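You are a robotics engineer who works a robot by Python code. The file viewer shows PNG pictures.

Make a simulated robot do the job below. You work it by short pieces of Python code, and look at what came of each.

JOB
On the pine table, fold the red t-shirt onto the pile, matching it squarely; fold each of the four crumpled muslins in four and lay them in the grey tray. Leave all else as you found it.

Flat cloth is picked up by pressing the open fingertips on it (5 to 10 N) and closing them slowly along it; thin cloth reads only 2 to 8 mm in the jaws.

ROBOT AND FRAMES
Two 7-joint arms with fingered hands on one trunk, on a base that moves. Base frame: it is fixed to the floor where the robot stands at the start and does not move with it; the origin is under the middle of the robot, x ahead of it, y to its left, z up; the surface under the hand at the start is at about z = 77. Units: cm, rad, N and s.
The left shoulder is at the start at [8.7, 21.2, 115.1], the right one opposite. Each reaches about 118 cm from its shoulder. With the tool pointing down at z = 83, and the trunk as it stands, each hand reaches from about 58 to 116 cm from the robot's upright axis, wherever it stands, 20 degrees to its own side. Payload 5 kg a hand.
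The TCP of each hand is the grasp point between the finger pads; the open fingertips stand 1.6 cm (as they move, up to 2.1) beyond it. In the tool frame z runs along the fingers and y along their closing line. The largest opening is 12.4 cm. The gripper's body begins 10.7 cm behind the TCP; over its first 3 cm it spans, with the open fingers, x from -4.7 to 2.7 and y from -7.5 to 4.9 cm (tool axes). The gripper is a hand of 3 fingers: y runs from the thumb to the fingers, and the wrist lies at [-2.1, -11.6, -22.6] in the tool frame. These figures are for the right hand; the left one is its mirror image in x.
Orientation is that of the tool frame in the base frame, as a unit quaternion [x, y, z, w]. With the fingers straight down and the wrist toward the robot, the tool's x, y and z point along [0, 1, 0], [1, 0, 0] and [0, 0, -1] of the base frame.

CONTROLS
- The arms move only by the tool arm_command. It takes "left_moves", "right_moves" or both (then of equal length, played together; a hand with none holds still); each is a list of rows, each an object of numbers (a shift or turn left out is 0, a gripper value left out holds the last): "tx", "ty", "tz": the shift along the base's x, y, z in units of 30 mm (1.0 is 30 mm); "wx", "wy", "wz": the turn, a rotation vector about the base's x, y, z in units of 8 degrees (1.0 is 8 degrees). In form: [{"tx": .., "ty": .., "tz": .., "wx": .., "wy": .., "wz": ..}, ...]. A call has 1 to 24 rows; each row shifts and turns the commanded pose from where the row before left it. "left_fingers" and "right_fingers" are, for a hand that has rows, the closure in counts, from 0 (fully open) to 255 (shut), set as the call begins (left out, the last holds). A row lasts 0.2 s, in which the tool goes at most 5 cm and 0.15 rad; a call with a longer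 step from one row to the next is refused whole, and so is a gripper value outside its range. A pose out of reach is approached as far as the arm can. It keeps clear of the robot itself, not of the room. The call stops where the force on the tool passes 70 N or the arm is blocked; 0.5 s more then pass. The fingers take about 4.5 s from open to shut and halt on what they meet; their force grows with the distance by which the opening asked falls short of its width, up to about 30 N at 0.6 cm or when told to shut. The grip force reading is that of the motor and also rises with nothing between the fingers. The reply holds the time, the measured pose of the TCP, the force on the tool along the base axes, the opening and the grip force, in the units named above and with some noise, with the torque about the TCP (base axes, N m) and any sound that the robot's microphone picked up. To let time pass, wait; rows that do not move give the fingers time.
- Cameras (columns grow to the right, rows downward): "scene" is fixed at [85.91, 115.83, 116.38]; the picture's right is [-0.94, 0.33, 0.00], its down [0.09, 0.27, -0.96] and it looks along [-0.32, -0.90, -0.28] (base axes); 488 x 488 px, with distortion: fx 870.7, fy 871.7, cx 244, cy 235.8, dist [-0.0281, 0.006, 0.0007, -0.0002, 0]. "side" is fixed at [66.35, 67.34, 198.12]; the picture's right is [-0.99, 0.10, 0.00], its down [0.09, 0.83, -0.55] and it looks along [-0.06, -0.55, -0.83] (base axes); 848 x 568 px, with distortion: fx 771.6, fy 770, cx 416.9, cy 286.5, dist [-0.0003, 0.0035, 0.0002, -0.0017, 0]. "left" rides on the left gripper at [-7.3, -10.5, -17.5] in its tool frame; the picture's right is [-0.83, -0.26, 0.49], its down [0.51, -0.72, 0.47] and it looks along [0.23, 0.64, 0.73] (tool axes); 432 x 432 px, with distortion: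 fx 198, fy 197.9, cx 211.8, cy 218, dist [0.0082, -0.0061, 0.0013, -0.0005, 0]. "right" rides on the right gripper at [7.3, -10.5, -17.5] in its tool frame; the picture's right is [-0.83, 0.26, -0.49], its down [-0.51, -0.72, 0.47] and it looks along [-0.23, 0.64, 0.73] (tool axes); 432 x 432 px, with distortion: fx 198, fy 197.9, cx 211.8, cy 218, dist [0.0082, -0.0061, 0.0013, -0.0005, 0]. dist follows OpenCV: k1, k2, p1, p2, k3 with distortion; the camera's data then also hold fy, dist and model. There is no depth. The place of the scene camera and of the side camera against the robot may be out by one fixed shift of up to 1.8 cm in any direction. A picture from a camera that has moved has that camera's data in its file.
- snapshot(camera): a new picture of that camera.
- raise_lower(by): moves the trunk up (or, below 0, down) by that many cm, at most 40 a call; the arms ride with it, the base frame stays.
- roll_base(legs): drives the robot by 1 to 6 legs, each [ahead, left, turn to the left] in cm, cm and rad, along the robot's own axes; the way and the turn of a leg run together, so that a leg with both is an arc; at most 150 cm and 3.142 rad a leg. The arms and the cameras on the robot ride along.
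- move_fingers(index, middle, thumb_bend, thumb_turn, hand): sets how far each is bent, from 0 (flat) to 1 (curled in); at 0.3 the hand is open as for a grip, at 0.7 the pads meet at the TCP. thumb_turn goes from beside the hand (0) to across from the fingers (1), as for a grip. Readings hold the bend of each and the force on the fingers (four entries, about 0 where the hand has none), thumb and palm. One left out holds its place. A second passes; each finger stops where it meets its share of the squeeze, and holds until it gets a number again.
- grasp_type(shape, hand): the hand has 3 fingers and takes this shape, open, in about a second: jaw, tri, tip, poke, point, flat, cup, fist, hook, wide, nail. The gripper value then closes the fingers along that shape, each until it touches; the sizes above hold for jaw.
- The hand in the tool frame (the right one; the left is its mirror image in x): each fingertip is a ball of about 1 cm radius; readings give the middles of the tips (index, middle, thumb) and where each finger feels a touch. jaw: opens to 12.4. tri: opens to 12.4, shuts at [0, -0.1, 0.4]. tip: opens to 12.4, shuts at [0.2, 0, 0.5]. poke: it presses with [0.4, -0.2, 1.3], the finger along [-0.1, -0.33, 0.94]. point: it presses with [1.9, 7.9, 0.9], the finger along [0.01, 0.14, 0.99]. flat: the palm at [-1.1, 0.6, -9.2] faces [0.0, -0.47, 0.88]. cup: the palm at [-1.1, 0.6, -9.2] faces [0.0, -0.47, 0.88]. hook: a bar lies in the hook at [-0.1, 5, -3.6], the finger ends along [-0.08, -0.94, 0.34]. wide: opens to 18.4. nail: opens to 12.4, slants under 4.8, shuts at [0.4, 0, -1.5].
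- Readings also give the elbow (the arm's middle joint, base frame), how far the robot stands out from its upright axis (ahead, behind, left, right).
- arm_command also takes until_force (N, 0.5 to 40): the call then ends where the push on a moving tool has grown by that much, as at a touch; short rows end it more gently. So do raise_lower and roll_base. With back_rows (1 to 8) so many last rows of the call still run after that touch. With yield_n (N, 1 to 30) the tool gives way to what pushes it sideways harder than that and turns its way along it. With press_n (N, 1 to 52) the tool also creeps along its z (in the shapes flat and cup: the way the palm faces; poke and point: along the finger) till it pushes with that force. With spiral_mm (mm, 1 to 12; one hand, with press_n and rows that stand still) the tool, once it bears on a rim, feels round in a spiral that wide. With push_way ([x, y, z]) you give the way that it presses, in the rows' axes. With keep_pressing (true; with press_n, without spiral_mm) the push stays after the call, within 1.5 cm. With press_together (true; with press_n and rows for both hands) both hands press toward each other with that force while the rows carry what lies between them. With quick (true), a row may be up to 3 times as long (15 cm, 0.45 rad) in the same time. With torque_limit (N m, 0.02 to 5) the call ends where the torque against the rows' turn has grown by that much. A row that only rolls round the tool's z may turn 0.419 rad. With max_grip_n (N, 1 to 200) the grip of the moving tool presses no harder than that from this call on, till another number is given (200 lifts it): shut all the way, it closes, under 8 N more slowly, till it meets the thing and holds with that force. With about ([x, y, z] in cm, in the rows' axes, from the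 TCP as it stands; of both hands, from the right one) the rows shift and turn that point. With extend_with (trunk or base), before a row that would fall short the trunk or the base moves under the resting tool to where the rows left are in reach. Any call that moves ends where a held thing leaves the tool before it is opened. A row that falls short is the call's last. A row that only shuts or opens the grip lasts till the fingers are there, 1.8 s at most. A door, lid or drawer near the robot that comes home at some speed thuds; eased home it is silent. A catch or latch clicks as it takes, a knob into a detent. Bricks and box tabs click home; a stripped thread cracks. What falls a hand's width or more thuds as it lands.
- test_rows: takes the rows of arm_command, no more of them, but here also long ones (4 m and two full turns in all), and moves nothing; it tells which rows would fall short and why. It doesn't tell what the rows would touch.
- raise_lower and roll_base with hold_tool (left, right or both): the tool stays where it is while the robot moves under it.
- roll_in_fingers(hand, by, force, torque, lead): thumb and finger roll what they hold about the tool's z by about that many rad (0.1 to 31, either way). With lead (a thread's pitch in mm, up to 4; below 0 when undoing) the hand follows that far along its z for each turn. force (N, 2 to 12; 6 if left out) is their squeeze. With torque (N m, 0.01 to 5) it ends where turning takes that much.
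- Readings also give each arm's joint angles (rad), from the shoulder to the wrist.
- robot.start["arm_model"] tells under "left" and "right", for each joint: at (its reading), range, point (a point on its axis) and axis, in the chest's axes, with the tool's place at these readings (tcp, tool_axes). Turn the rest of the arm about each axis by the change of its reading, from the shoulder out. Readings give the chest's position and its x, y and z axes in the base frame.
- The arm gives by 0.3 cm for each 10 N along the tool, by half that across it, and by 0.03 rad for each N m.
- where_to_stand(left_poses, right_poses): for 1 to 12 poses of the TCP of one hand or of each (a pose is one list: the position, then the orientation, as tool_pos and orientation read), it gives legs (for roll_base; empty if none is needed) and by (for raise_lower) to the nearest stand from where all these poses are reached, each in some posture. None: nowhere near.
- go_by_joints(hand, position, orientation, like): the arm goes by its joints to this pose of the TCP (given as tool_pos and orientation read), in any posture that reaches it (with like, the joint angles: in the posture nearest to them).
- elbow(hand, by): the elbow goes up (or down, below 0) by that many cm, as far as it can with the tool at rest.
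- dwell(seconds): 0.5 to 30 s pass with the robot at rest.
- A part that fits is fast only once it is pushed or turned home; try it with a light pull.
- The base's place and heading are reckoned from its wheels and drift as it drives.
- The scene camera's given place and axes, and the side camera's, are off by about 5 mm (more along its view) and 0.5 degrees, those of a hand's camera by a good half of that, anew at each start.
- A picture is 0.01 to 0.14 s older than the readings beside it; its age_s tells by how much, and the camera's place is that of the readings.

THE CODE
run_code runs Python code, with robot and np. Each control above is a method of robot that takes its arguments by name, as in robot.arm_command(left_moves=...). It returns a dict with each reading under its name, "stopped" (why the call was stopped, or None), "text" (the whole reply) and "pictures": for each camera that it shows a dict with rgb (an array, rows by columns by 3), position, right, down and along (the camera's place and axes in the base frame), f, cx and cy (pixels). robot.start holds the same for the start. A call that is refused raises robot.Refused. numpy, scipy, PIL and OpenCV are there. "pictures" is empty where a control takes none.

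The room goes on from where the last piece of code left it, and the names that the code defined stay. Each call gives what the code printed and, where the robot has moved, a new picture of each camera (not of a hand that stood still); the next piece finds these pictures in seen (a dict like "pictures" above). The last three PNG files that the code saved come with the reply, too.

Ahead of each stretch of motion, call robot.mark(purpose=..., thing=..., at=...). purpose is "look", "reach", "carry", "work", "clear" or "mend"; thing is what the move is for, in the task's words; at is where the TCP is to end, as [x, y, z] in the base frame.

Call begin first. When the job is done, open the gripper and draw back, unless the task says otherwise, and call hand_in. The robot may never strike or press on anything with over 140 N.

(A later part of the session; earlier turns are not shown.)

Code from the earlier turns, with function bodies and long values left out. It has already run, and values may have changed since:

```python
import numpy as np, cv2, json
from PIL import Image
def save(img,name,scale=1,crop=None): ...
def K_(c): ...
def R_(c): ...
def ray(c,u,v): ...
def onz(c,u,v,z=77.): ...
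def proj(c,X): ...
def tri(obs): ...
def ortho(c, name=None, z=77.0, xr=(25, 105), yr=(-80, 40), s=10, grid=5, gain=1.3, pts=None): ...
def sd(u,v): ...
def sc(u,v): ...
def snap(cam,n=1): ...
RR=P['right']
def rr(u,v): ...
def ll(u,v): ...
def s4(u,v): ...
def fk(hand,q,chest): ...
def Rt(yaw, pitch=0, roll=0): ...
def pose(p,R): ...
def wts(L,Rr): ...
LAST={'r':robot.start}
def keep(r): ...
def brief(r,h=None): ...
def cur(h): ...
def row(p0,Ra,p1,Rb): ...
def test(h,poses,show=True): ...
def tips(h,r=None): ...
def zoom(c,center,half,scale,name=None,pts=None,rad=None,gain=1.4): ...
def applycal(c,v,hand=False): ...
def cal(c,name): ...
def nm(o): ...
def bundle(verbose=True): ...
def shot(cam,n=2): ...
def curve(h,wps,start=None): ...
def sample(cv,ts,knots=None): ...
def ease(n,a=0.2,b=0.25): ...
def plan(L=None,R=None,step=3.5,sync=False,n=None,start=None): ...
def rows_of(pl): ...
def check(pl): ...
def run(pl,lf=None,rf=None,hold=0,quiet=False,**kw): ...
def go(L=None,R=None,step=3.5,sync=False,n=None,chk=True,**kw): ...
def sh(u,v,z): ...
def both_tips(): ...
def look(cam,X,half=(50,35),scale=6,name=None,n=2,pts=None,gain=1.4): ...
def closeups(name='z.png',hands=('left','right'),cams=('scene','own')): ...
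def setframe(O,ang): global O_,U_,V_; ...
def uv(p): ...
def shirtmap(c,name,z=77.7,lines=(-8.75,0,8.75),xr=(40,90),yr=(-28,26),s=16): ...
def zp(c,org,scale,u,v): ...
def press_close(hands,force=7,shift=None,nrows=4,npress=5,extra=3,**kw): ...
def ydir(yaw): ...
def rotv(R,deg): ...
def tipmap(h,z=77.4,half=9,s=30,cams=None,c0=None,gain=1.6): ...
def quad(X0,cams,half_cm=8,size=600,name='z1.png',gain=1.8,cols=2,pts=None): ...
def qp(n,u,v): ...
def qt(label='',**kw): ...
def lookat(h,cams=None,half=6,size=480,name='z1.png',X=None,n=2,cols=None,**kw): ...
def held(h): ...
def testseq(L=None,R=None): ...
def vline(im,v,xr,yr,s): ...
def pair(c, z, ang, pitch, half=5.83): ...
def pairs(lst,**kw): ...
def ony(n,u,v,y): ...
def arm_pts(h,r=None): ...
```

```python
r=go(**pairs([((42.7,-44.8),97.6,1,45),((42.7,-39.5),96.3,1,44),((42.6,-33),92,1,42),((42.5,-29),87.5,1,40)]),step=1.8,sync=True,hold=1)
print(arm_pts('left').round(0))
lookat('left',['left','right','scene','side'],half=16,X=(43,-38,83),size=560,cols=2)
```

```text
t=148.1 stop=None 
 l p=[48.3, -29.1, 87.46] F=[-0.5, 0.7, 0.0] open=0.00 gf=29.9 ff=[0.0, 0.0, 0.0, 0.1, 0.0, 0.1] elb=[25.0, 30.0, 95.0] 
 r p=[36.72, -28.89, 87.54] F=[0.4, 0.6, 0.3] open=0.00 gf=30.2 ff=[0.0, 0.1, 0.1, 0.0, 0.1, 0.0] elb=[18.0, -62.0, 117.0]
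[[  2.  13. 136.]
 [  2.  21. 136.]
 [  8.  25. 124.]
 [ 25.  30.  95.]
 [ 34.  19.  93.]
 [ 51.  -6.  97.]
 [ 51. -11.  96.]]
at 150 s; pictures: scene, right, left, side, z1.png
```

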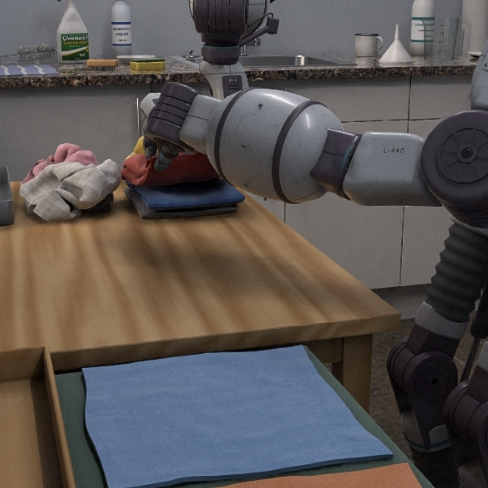

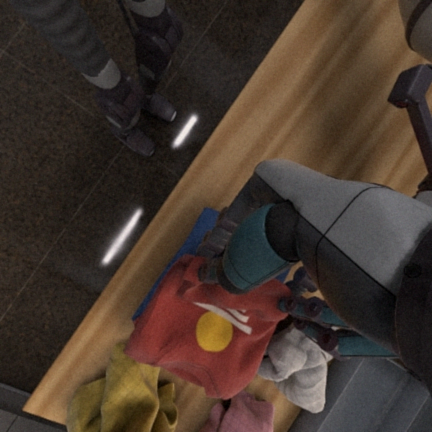

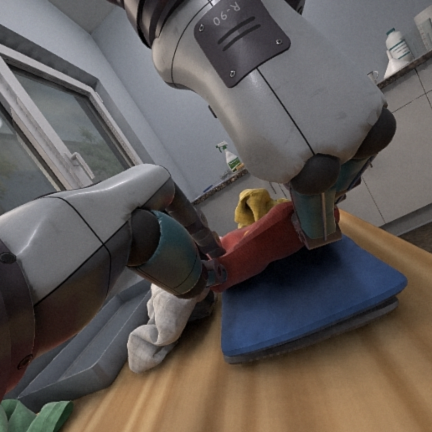

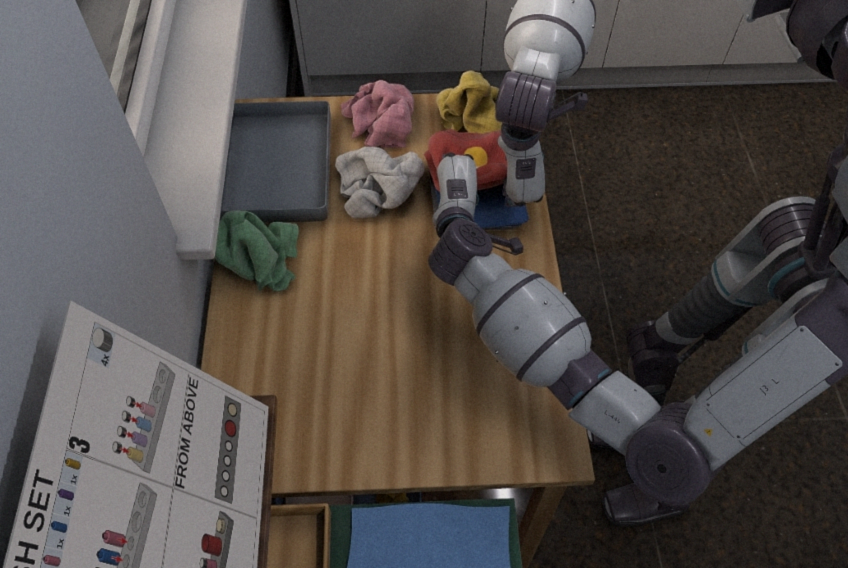

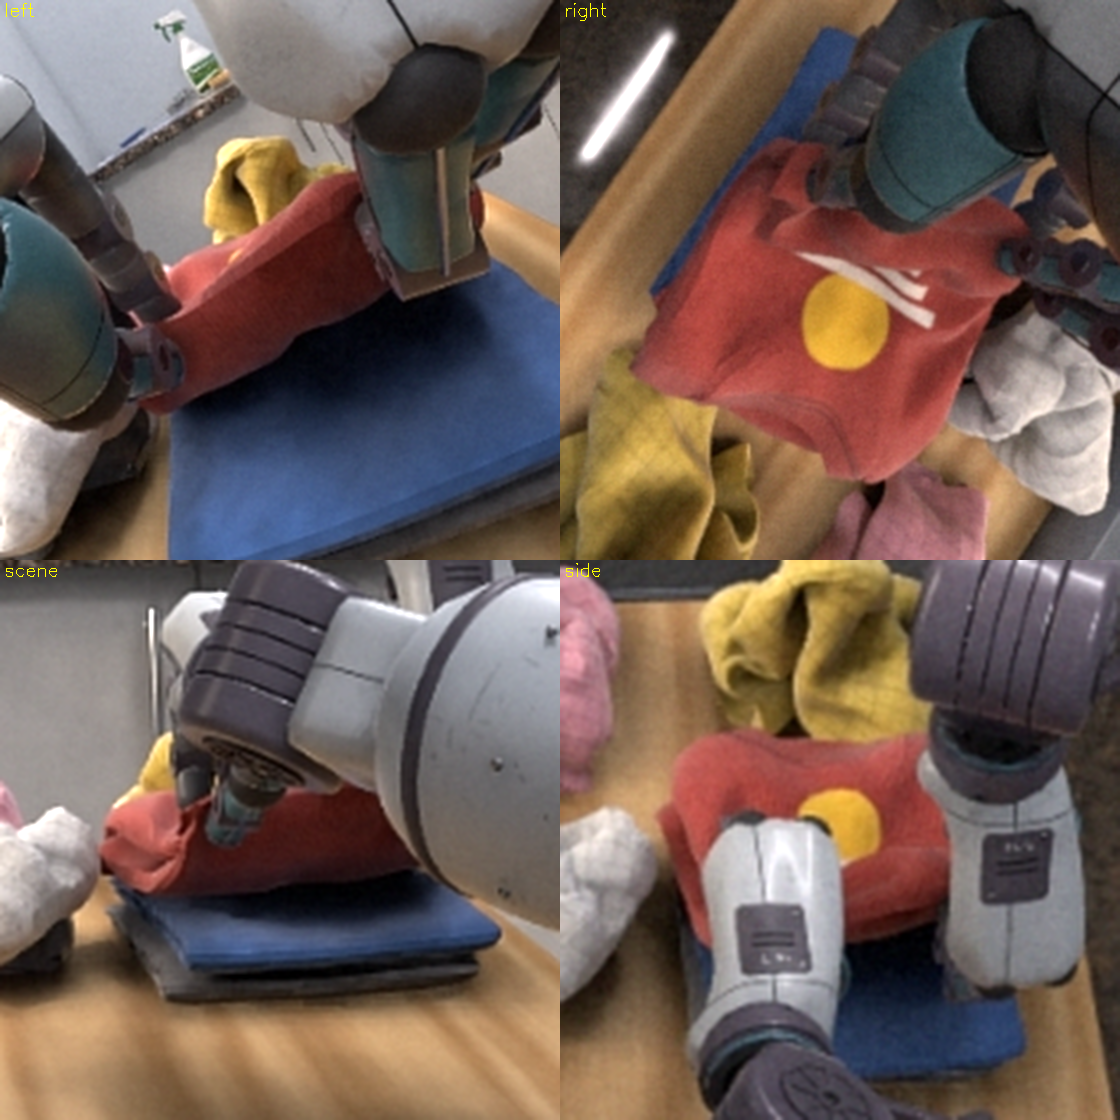

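```python
r=go(**pairs([((42.5,-26.6),85,1,38),((42.5,-25.7),83.2,1,36)]),step=1.3,sync=True,hold=1)
print(arm_pts('left').round(0))
def pilemap(cams,z=82,name='o1.png',s=18):
    ims=[]
    for c in cams:
        im=ortho(shot(c),z=z,xr=(28,58),yr=(-53,-18),s=s,gain=1.6)
        poly=np.array([(34.4,-24.2),(51.4,-24.6),(51.7,-44.3),(47.6,-46.2),(37.8,-46.0),(33.9,-44)])
        cv2.polylines(im,[np.stack([(-18-poly[:,1])*s,(58-poly[:,0])*s],1).astype(np.int32)],True,(0,255,255),1); ims.append(im)
    Image.fromarray(np.hstack(ims)).save(name)
pilemap(['right','side'])
lookat('left',['left','scene'],half=14,X=(43,-32,82),size=560)
```

```text
t=155.7 stop=None 
 l p=[48.31, -25.77, 83.28] F=[-0.3, 0.5, 0.7] open=0.00 gf=30.2 ff=[0.1, 0.0, 0.0, 0.0, 0.0, 0.1] elb=[24.0, 32.0, 95.0] 
 r p=[36.68, -25.65, 83.22] F=[0.3, 0.8, 0.5] open=0.00 gf=30.0 ff=[0.0, 0.0, 0.0, 0.0, 0.0, 0.0] elb=[19.0, -61.0, 114.0]
[[  2.  13. 136.]
 [  2.  21. 136.]
 [  8.  25. 124.]
 [ 24.  32.  95.]
 [ 34.  21.  93.]
 [ 51.  -3.  95.]
 [ 51.  -8.  93.]]
at 158 s; pictures: scene, right, left, side, o1.png, z1.png
```

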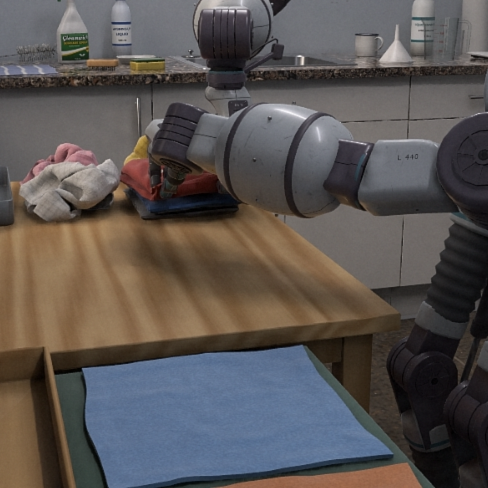

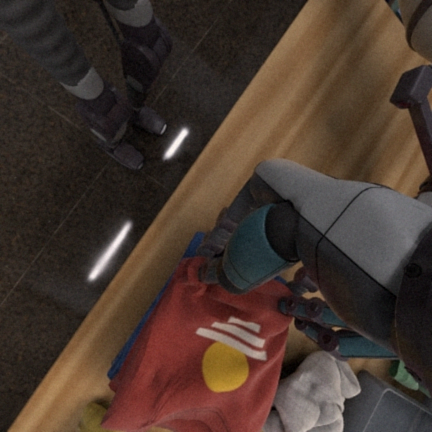

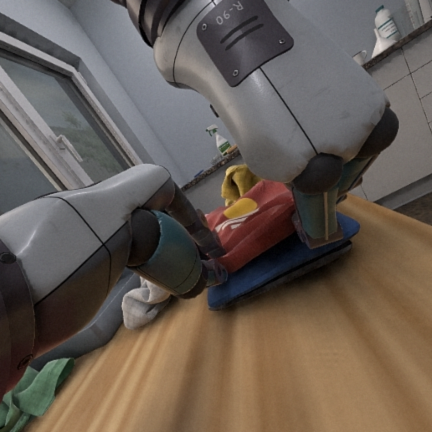

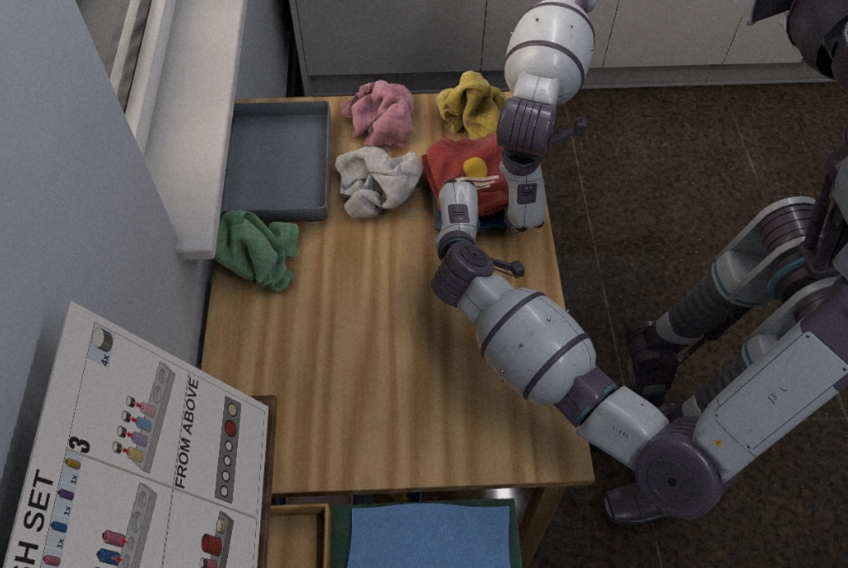

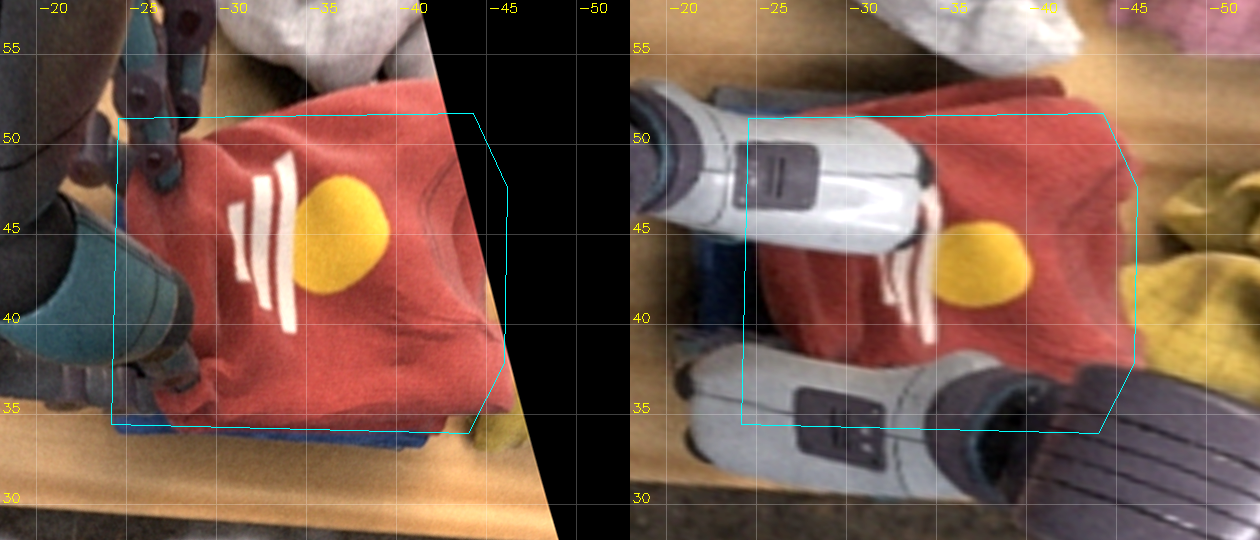

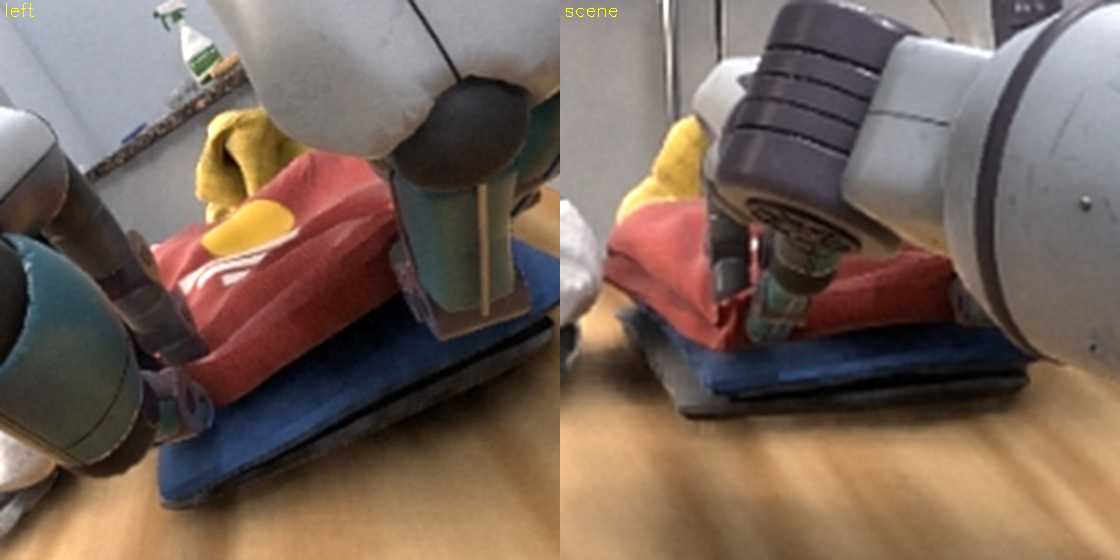

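```python
pl,Rl=cur('left');pr,Rr=cur('right')
r=go(L=[(pl+[0.2,0.1,-0.2],Rl)],R=[(pr+[0.2,1.6,-0.2],Rr)],n=4,hold=1,chk=False)
pilemap(['right','side'])
```

```text
t=162.6 stop=None 
 l p=[48.52, -25.63, 83.01] F=[-0.4, 0.8, 0.9] open=0.00 gf=30.1 ff=[0.0, 0.0, 0.0, 0.0, 0.0, 0.1] elb=[24.0, 32.0, 95.0] 
 r p=[36.84, -24.04, 83.06] F=[0.2, 0.5, 0.2] open=0.00 gf=30.2 ff=[0.0, 0.0, 0.0, 0.0, 0.0, 0.1] elb=[19.0, -60.0, 113.0]
at 164 s; pictures: scene, right, side, o1.png
```

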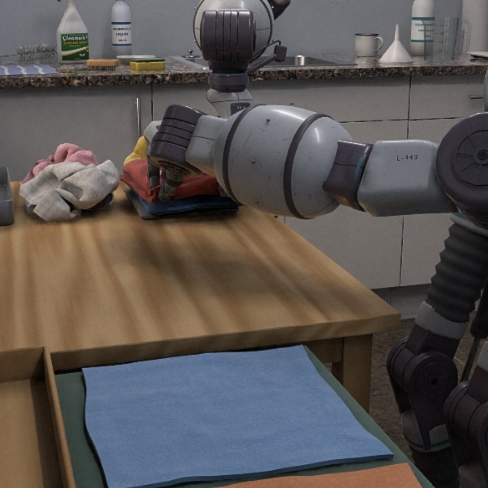

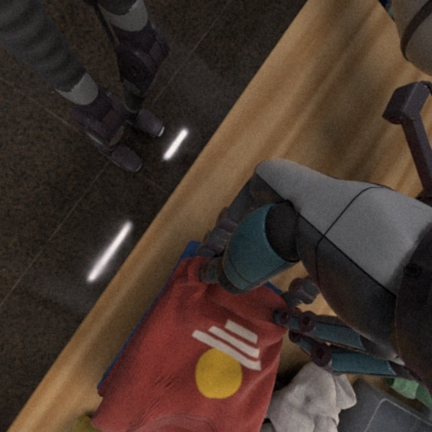

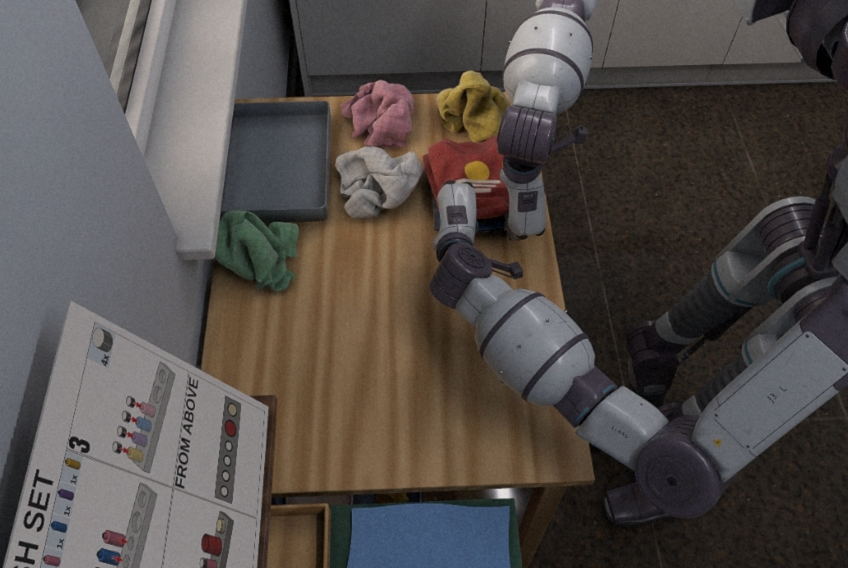

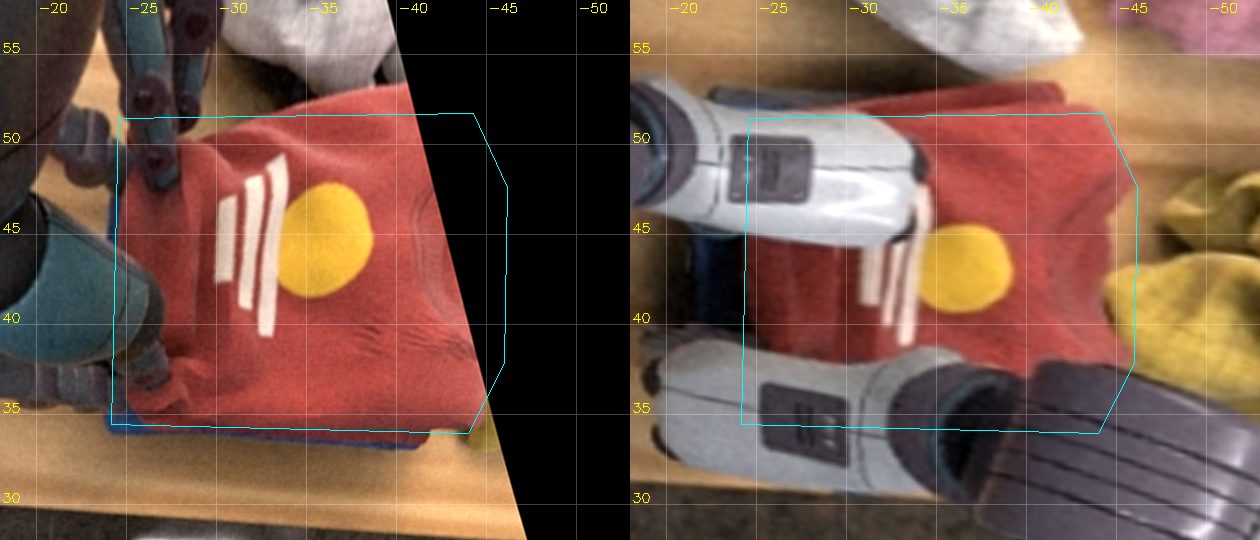

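```python
pl,Rl=cur('left');pr,Rr=cur('right')
robot.mark(purpose='clear',thing='red t-shirt',at=[45,18,98])
r=go(L=[(pl+[0,0.6,0.5],Rl)],R=[(pr+[0,0.4,0.5],Rr)],n=5,hold=1,lf=190,rf=190,chk=False,quiet=True)
r=go(L=[pl+[0,4,3],(48,-8,93),((45,16,98),Rt(-45,0))],R=[pr+[0,3.5,3.5],(37,-16,93),((45,-18,100),Rt(20,-10))],step=3.2,hold=1)
pilemap(['right','side'])
lookat('left',['right','scene','side'],half=15,X=(43,-35,82),size=500)
```

```text
t=169.4 stop=None 
 l p=[44.98, 16.01, 98.06] F=[-0.1, 0.6, 0.3] open=3.33 gf=0.2 ff=[0.1, 0.1, 0.0, 0.0, 0.0, 0.1] elb=[13.0, 62.0, 113.0] 
 r p=[44.98, -18.02, 99.98] F=[-0.7, 0.2, 0.2] open=3.46 gf=0.1 ff=[0.0, 0.0, 0.0, 0.0, 0.0, 0.0] elb=[18.0, -61.0, 115.0]
at 169 s; pictures: scene, right, left, side, o1.png, z1.png
```

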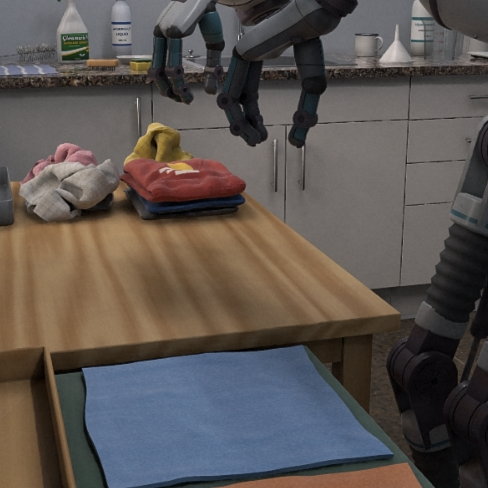

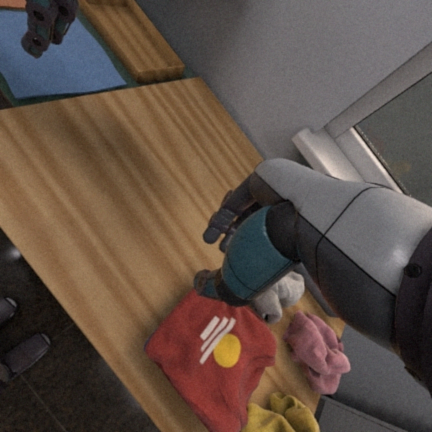

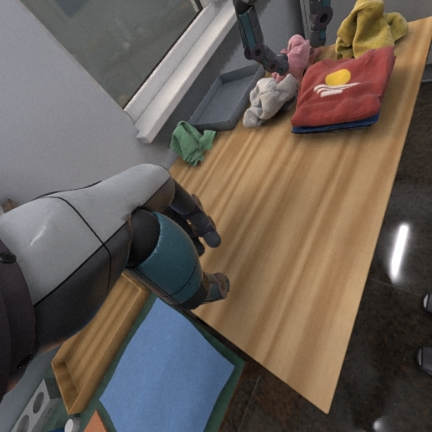

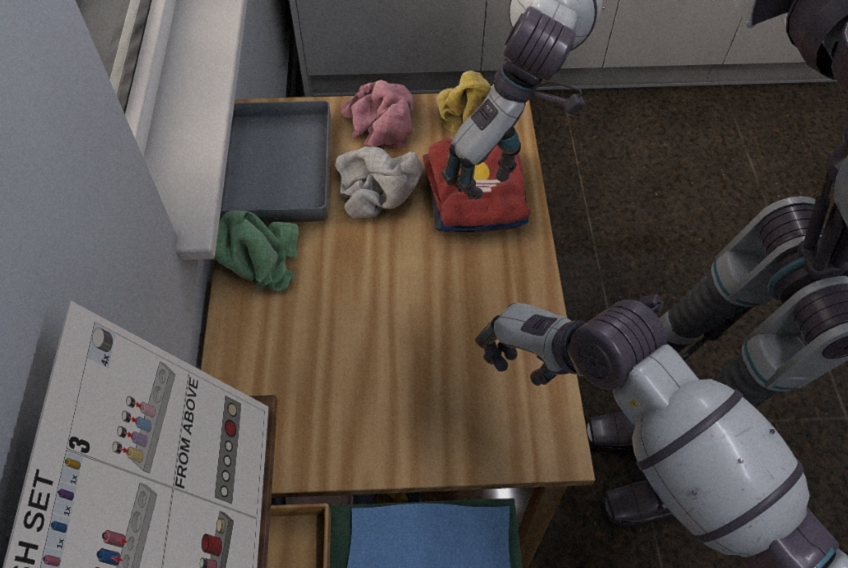

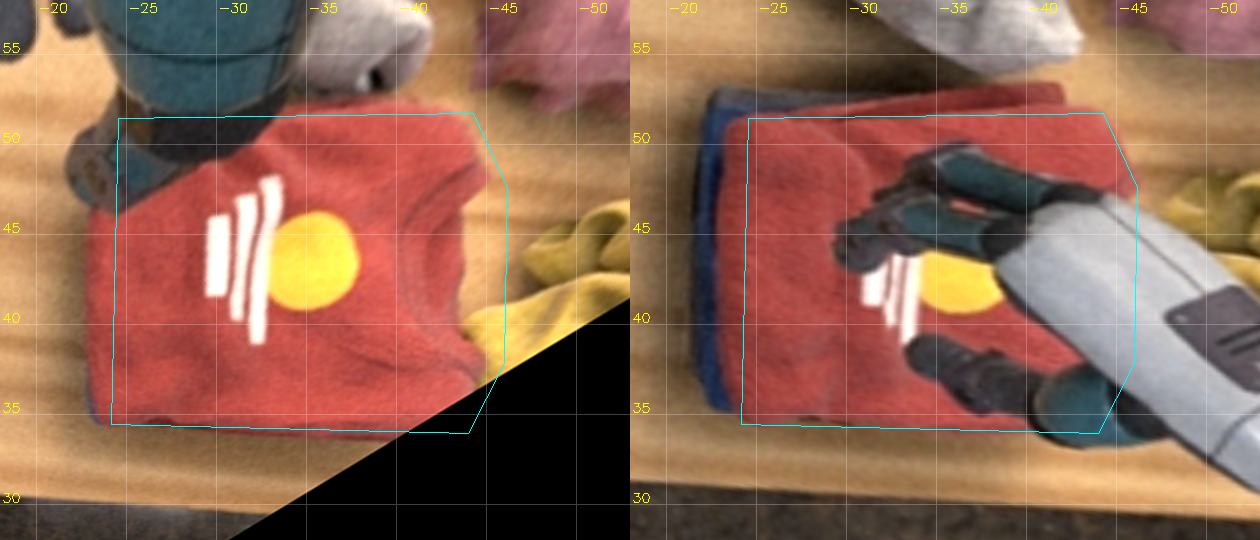

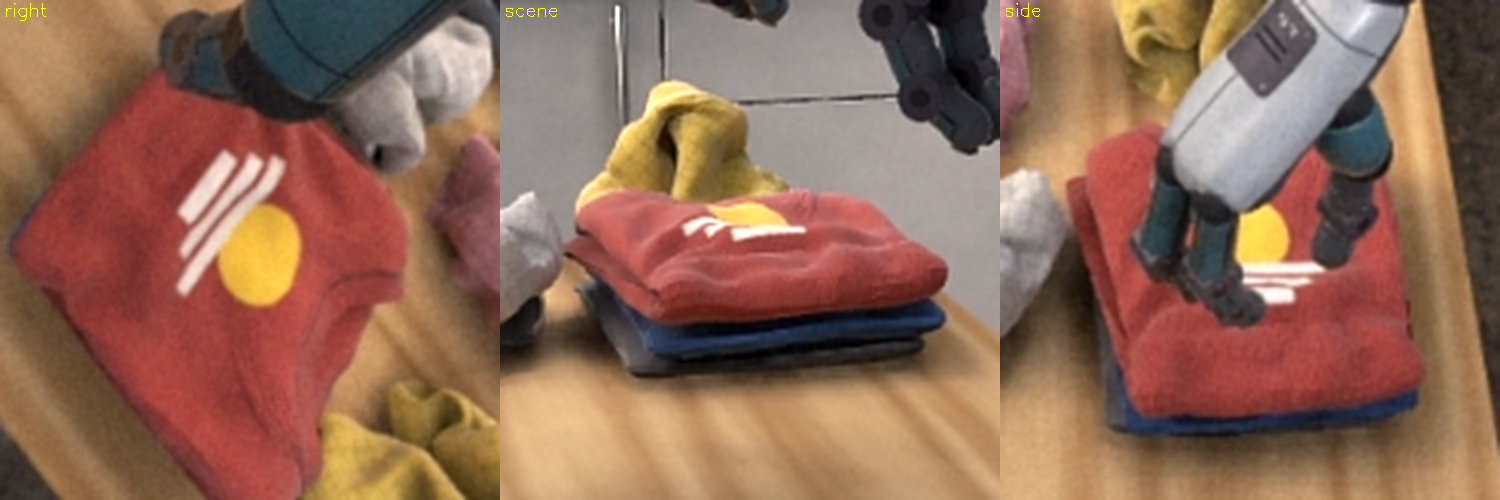

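```python
Sc=shot('side',6);Lc=shot('left',4)
quad(np.array([86,-22,80.]),dict(side=Sc,left=Lc,right0=cal(RR,'right')),11,520,'z1.png',cols=3)
a=zoom(Sc,(410,145),(100,80),6,'z2.png',gain=1.6)
```

```text
z2.png origin 310 65 scale 6
at 169 s; pictures: z1.png, z2.png
```

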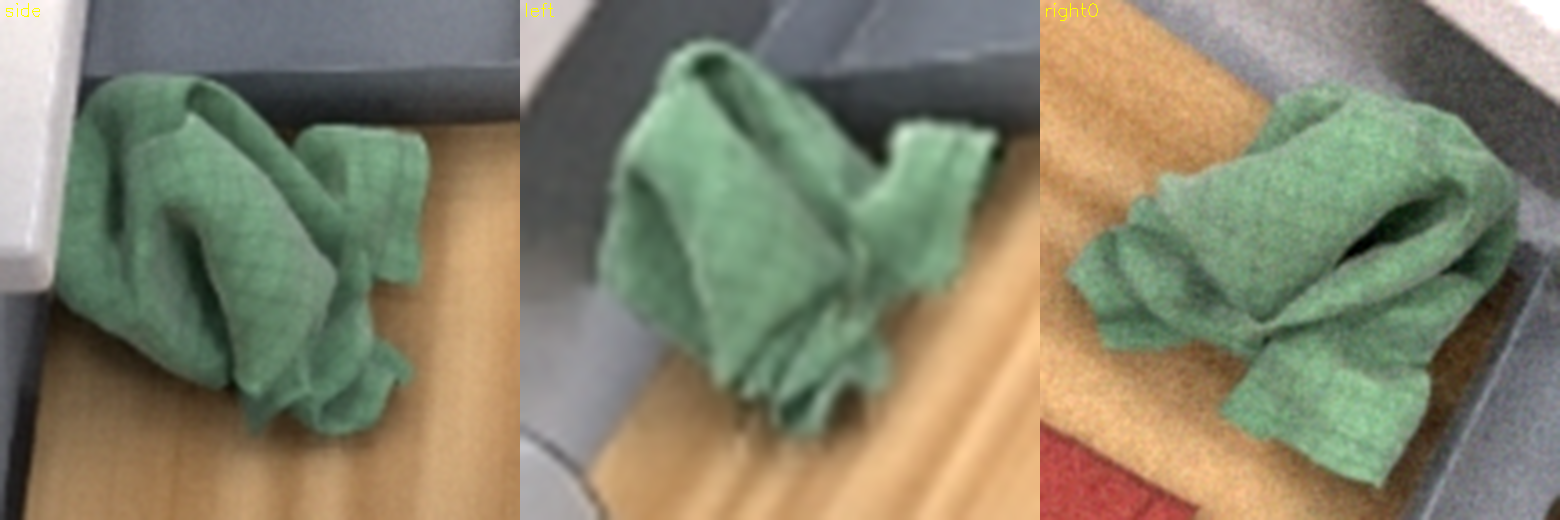

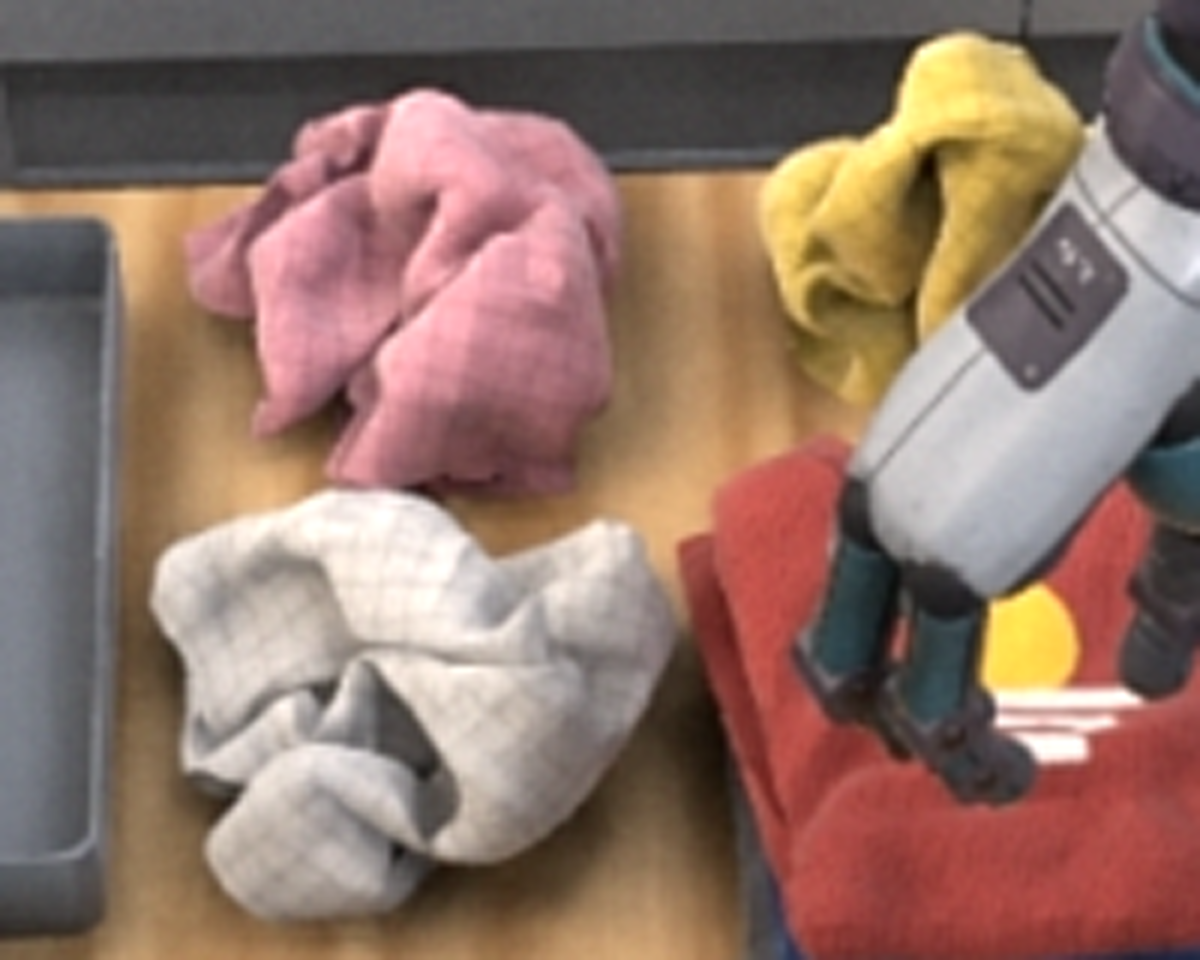

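```python
robot.mark(purpose='reach',thing='green muslin',at=[81.5,-24,79])
r=go(R=[(65,-25,95),((78,-27,88),Rt(0,-10))],step=3.5,hold=1,rf=170)
Rc=shot('right',5); GR=Rc
quad(np.array([85,-22,80.]),dict(right=Rc),11,1000,'z1.png',cols=1)
```

```text
t=172.6 stop=None 
 r p=[77.99, -26.99, 88.09] F=[-0.3, 0.7, 0.0] open=4.36 gf=0.1 ff=[0.0, 0.0, 0.0, 0.0, 0.0, 0.0] elb=[31.0, -49.0, 110.0]
at 173 s; pictures: scene, right, side, z1.png
```

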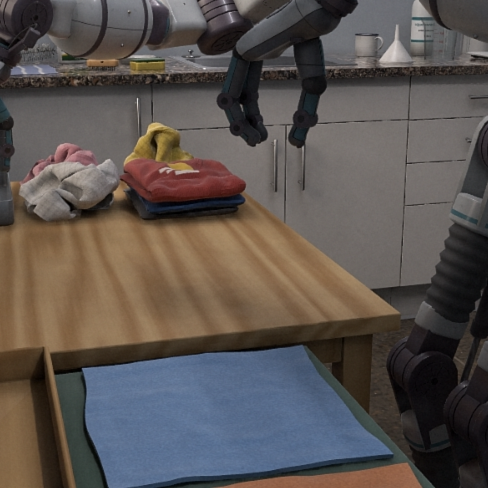

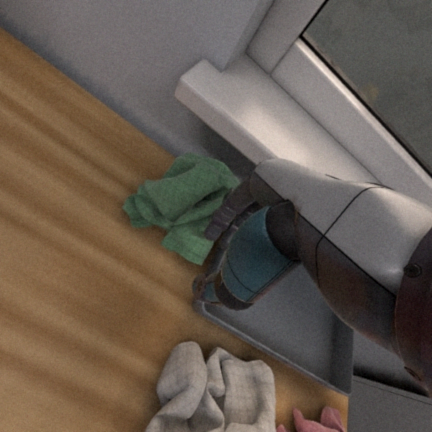

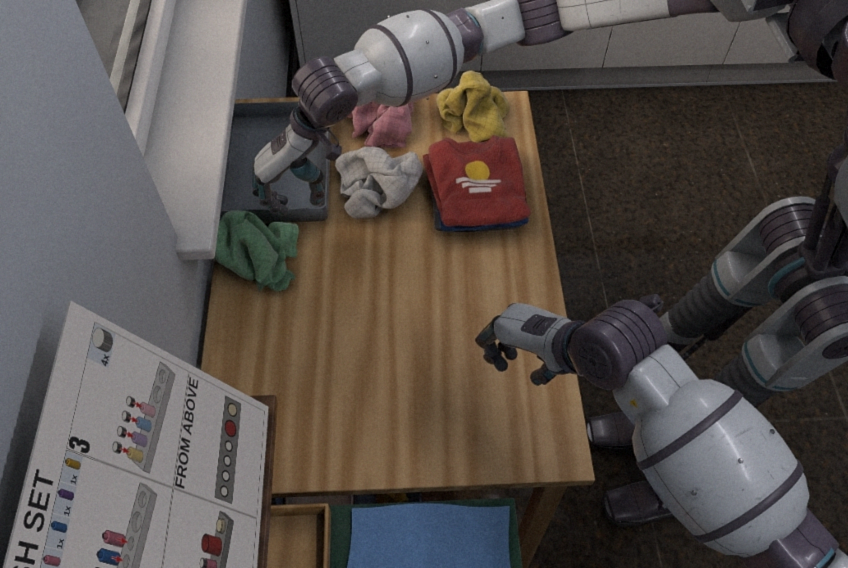

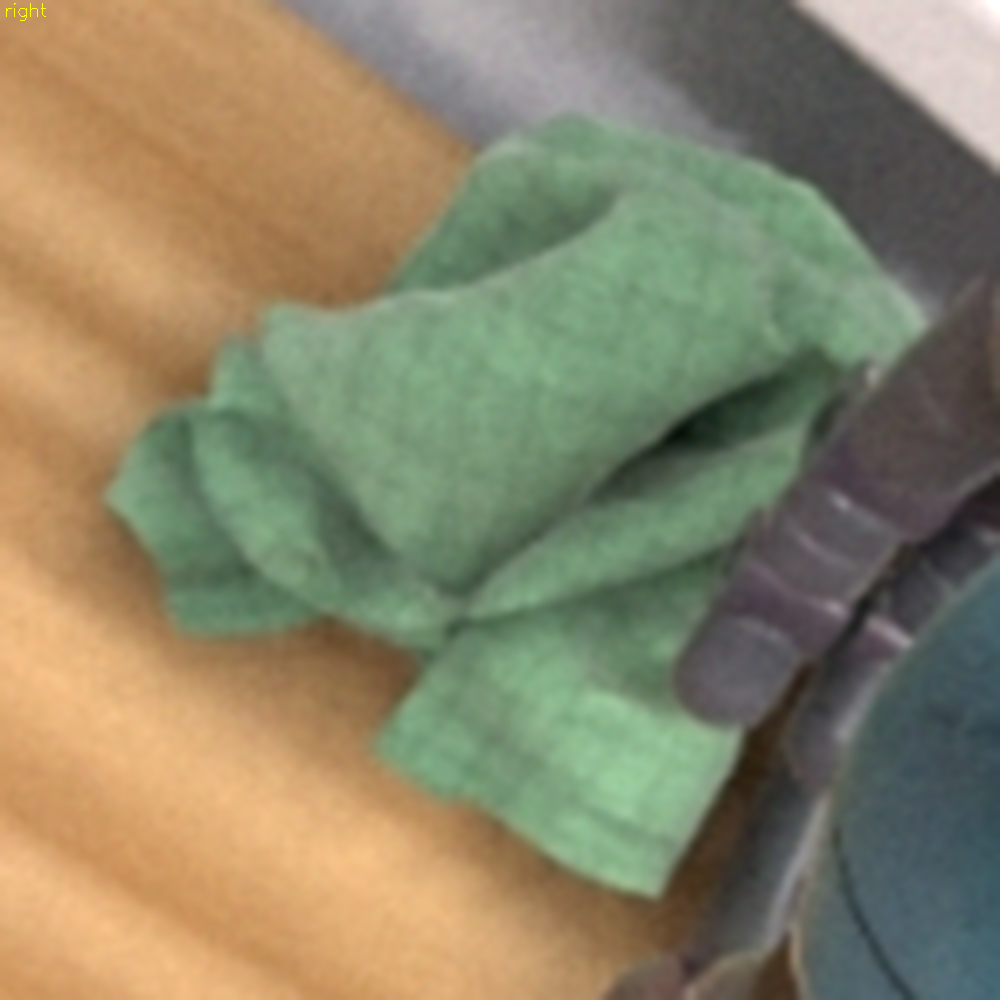

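```python
r=go(R=[((81.0,-25.4,83.5),Rt(80,1)),((81.0,-25.4,79.2),Rt(80,1))],step=2.5,rf=182,hold=0)
r=press_close(['right'],6,{'right':np.zeros(3)},nrows=7,npress=4,extra=2)
pr,Rr=cur('right')
robot.mark(purpose='work',thing='green muslin (lift to let it hang open)',at=[60,-8,122])
r=go(R=[(pr+[-1,0.5,3],Rr)],n=4,chk=False)
lookat('right',['right','side','left'],half=10)
```

```text
t=175.8 stop=None 
 r p=[80.95, -25.36, 79.23] F=[-0.3, 0.1, 1.6] open=3.53 gf=0.1 ff=[0.1, 0.0, 0.1, 0.0, 0.0, 0.1] elb=[38.0, -41.0, 110.0]
t=176.9 stop=None 
 r p=[80.95, -25.34, 79.0] F=[-0.7, 0.2, 3.6] open=3.56 gf=0.2 ff=[0.0, 0.0, 0.0, 0.0, 0.0, 0.0] elb=[38.0, -40.0, 110.0]
t=181.0 stop=None 
 r p=[80.98, -25.3, 79.04] F=[-0.5, 1.7, 5.6] open=0.00 gf=30.2 ff=[0.0, 0.1, 0.0, 0.1, 0.1, 0.0] elb=[38.0, -40.0, 110.0]
right [[0.92, 0.25, 0.5], [-1.54, 0.52, 0.53], [-0.09, -0.78, 0.45]]
t=182.3 stop=None 
 r p=[80.01, -24.84, 81.68] F=[-0.1, 0.2, 0.0] open=0.00 gf=29.6 ff=[0.1, 0.0, 0.0, 0.1, 0.1, 0.1] elb=[37.0, -43.0, 110.0]
at 182 s; pictures: scene, right, side, z1.png
```

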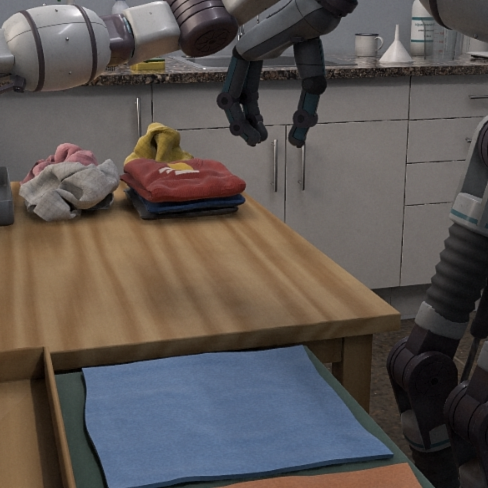

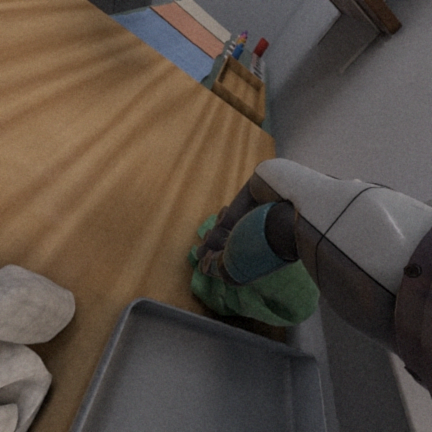

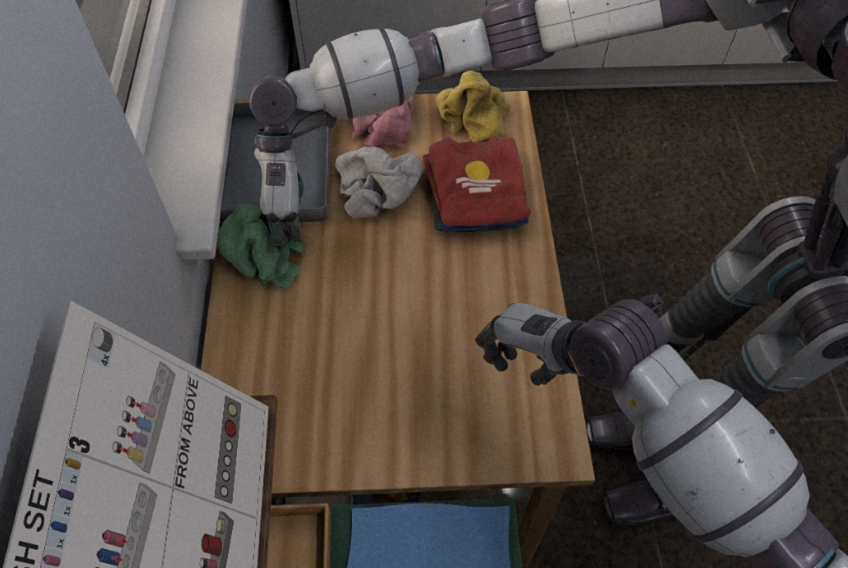

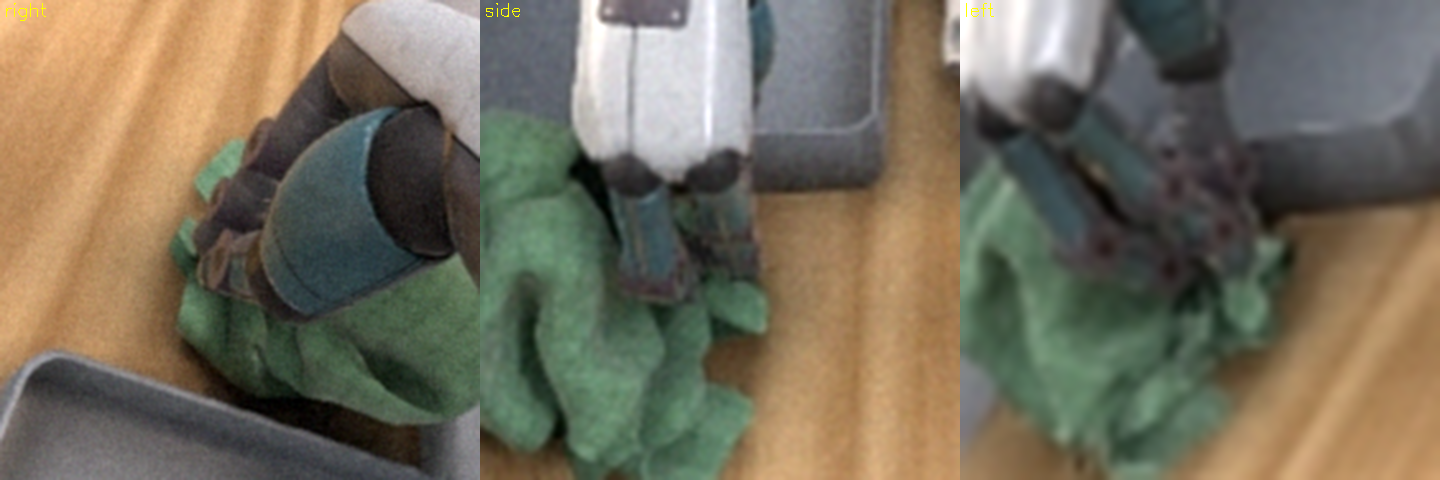

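```python
r=go(R=[(72,-17,92),(63,-9,108),((60,-6,122),Rt(60,20))],step=3.5,hold=3)
lookat('right',['scene','side','left','right'],half=28,X=(60,-6,100),size=620,cols=2)
```

```text
t=186.5 stop=None 
 r p=[59.96, -6.04, 122.03] F=[-0.4, -0.2, 0.1] open=0.00 gf=29.5 ff=[0.1, 0.1, 0.0, 0.1, 0.0, 0.0] elb=[31.0, -53.0, 115.0]
at 188 s; pictures: scene, right, side, z1.png
```

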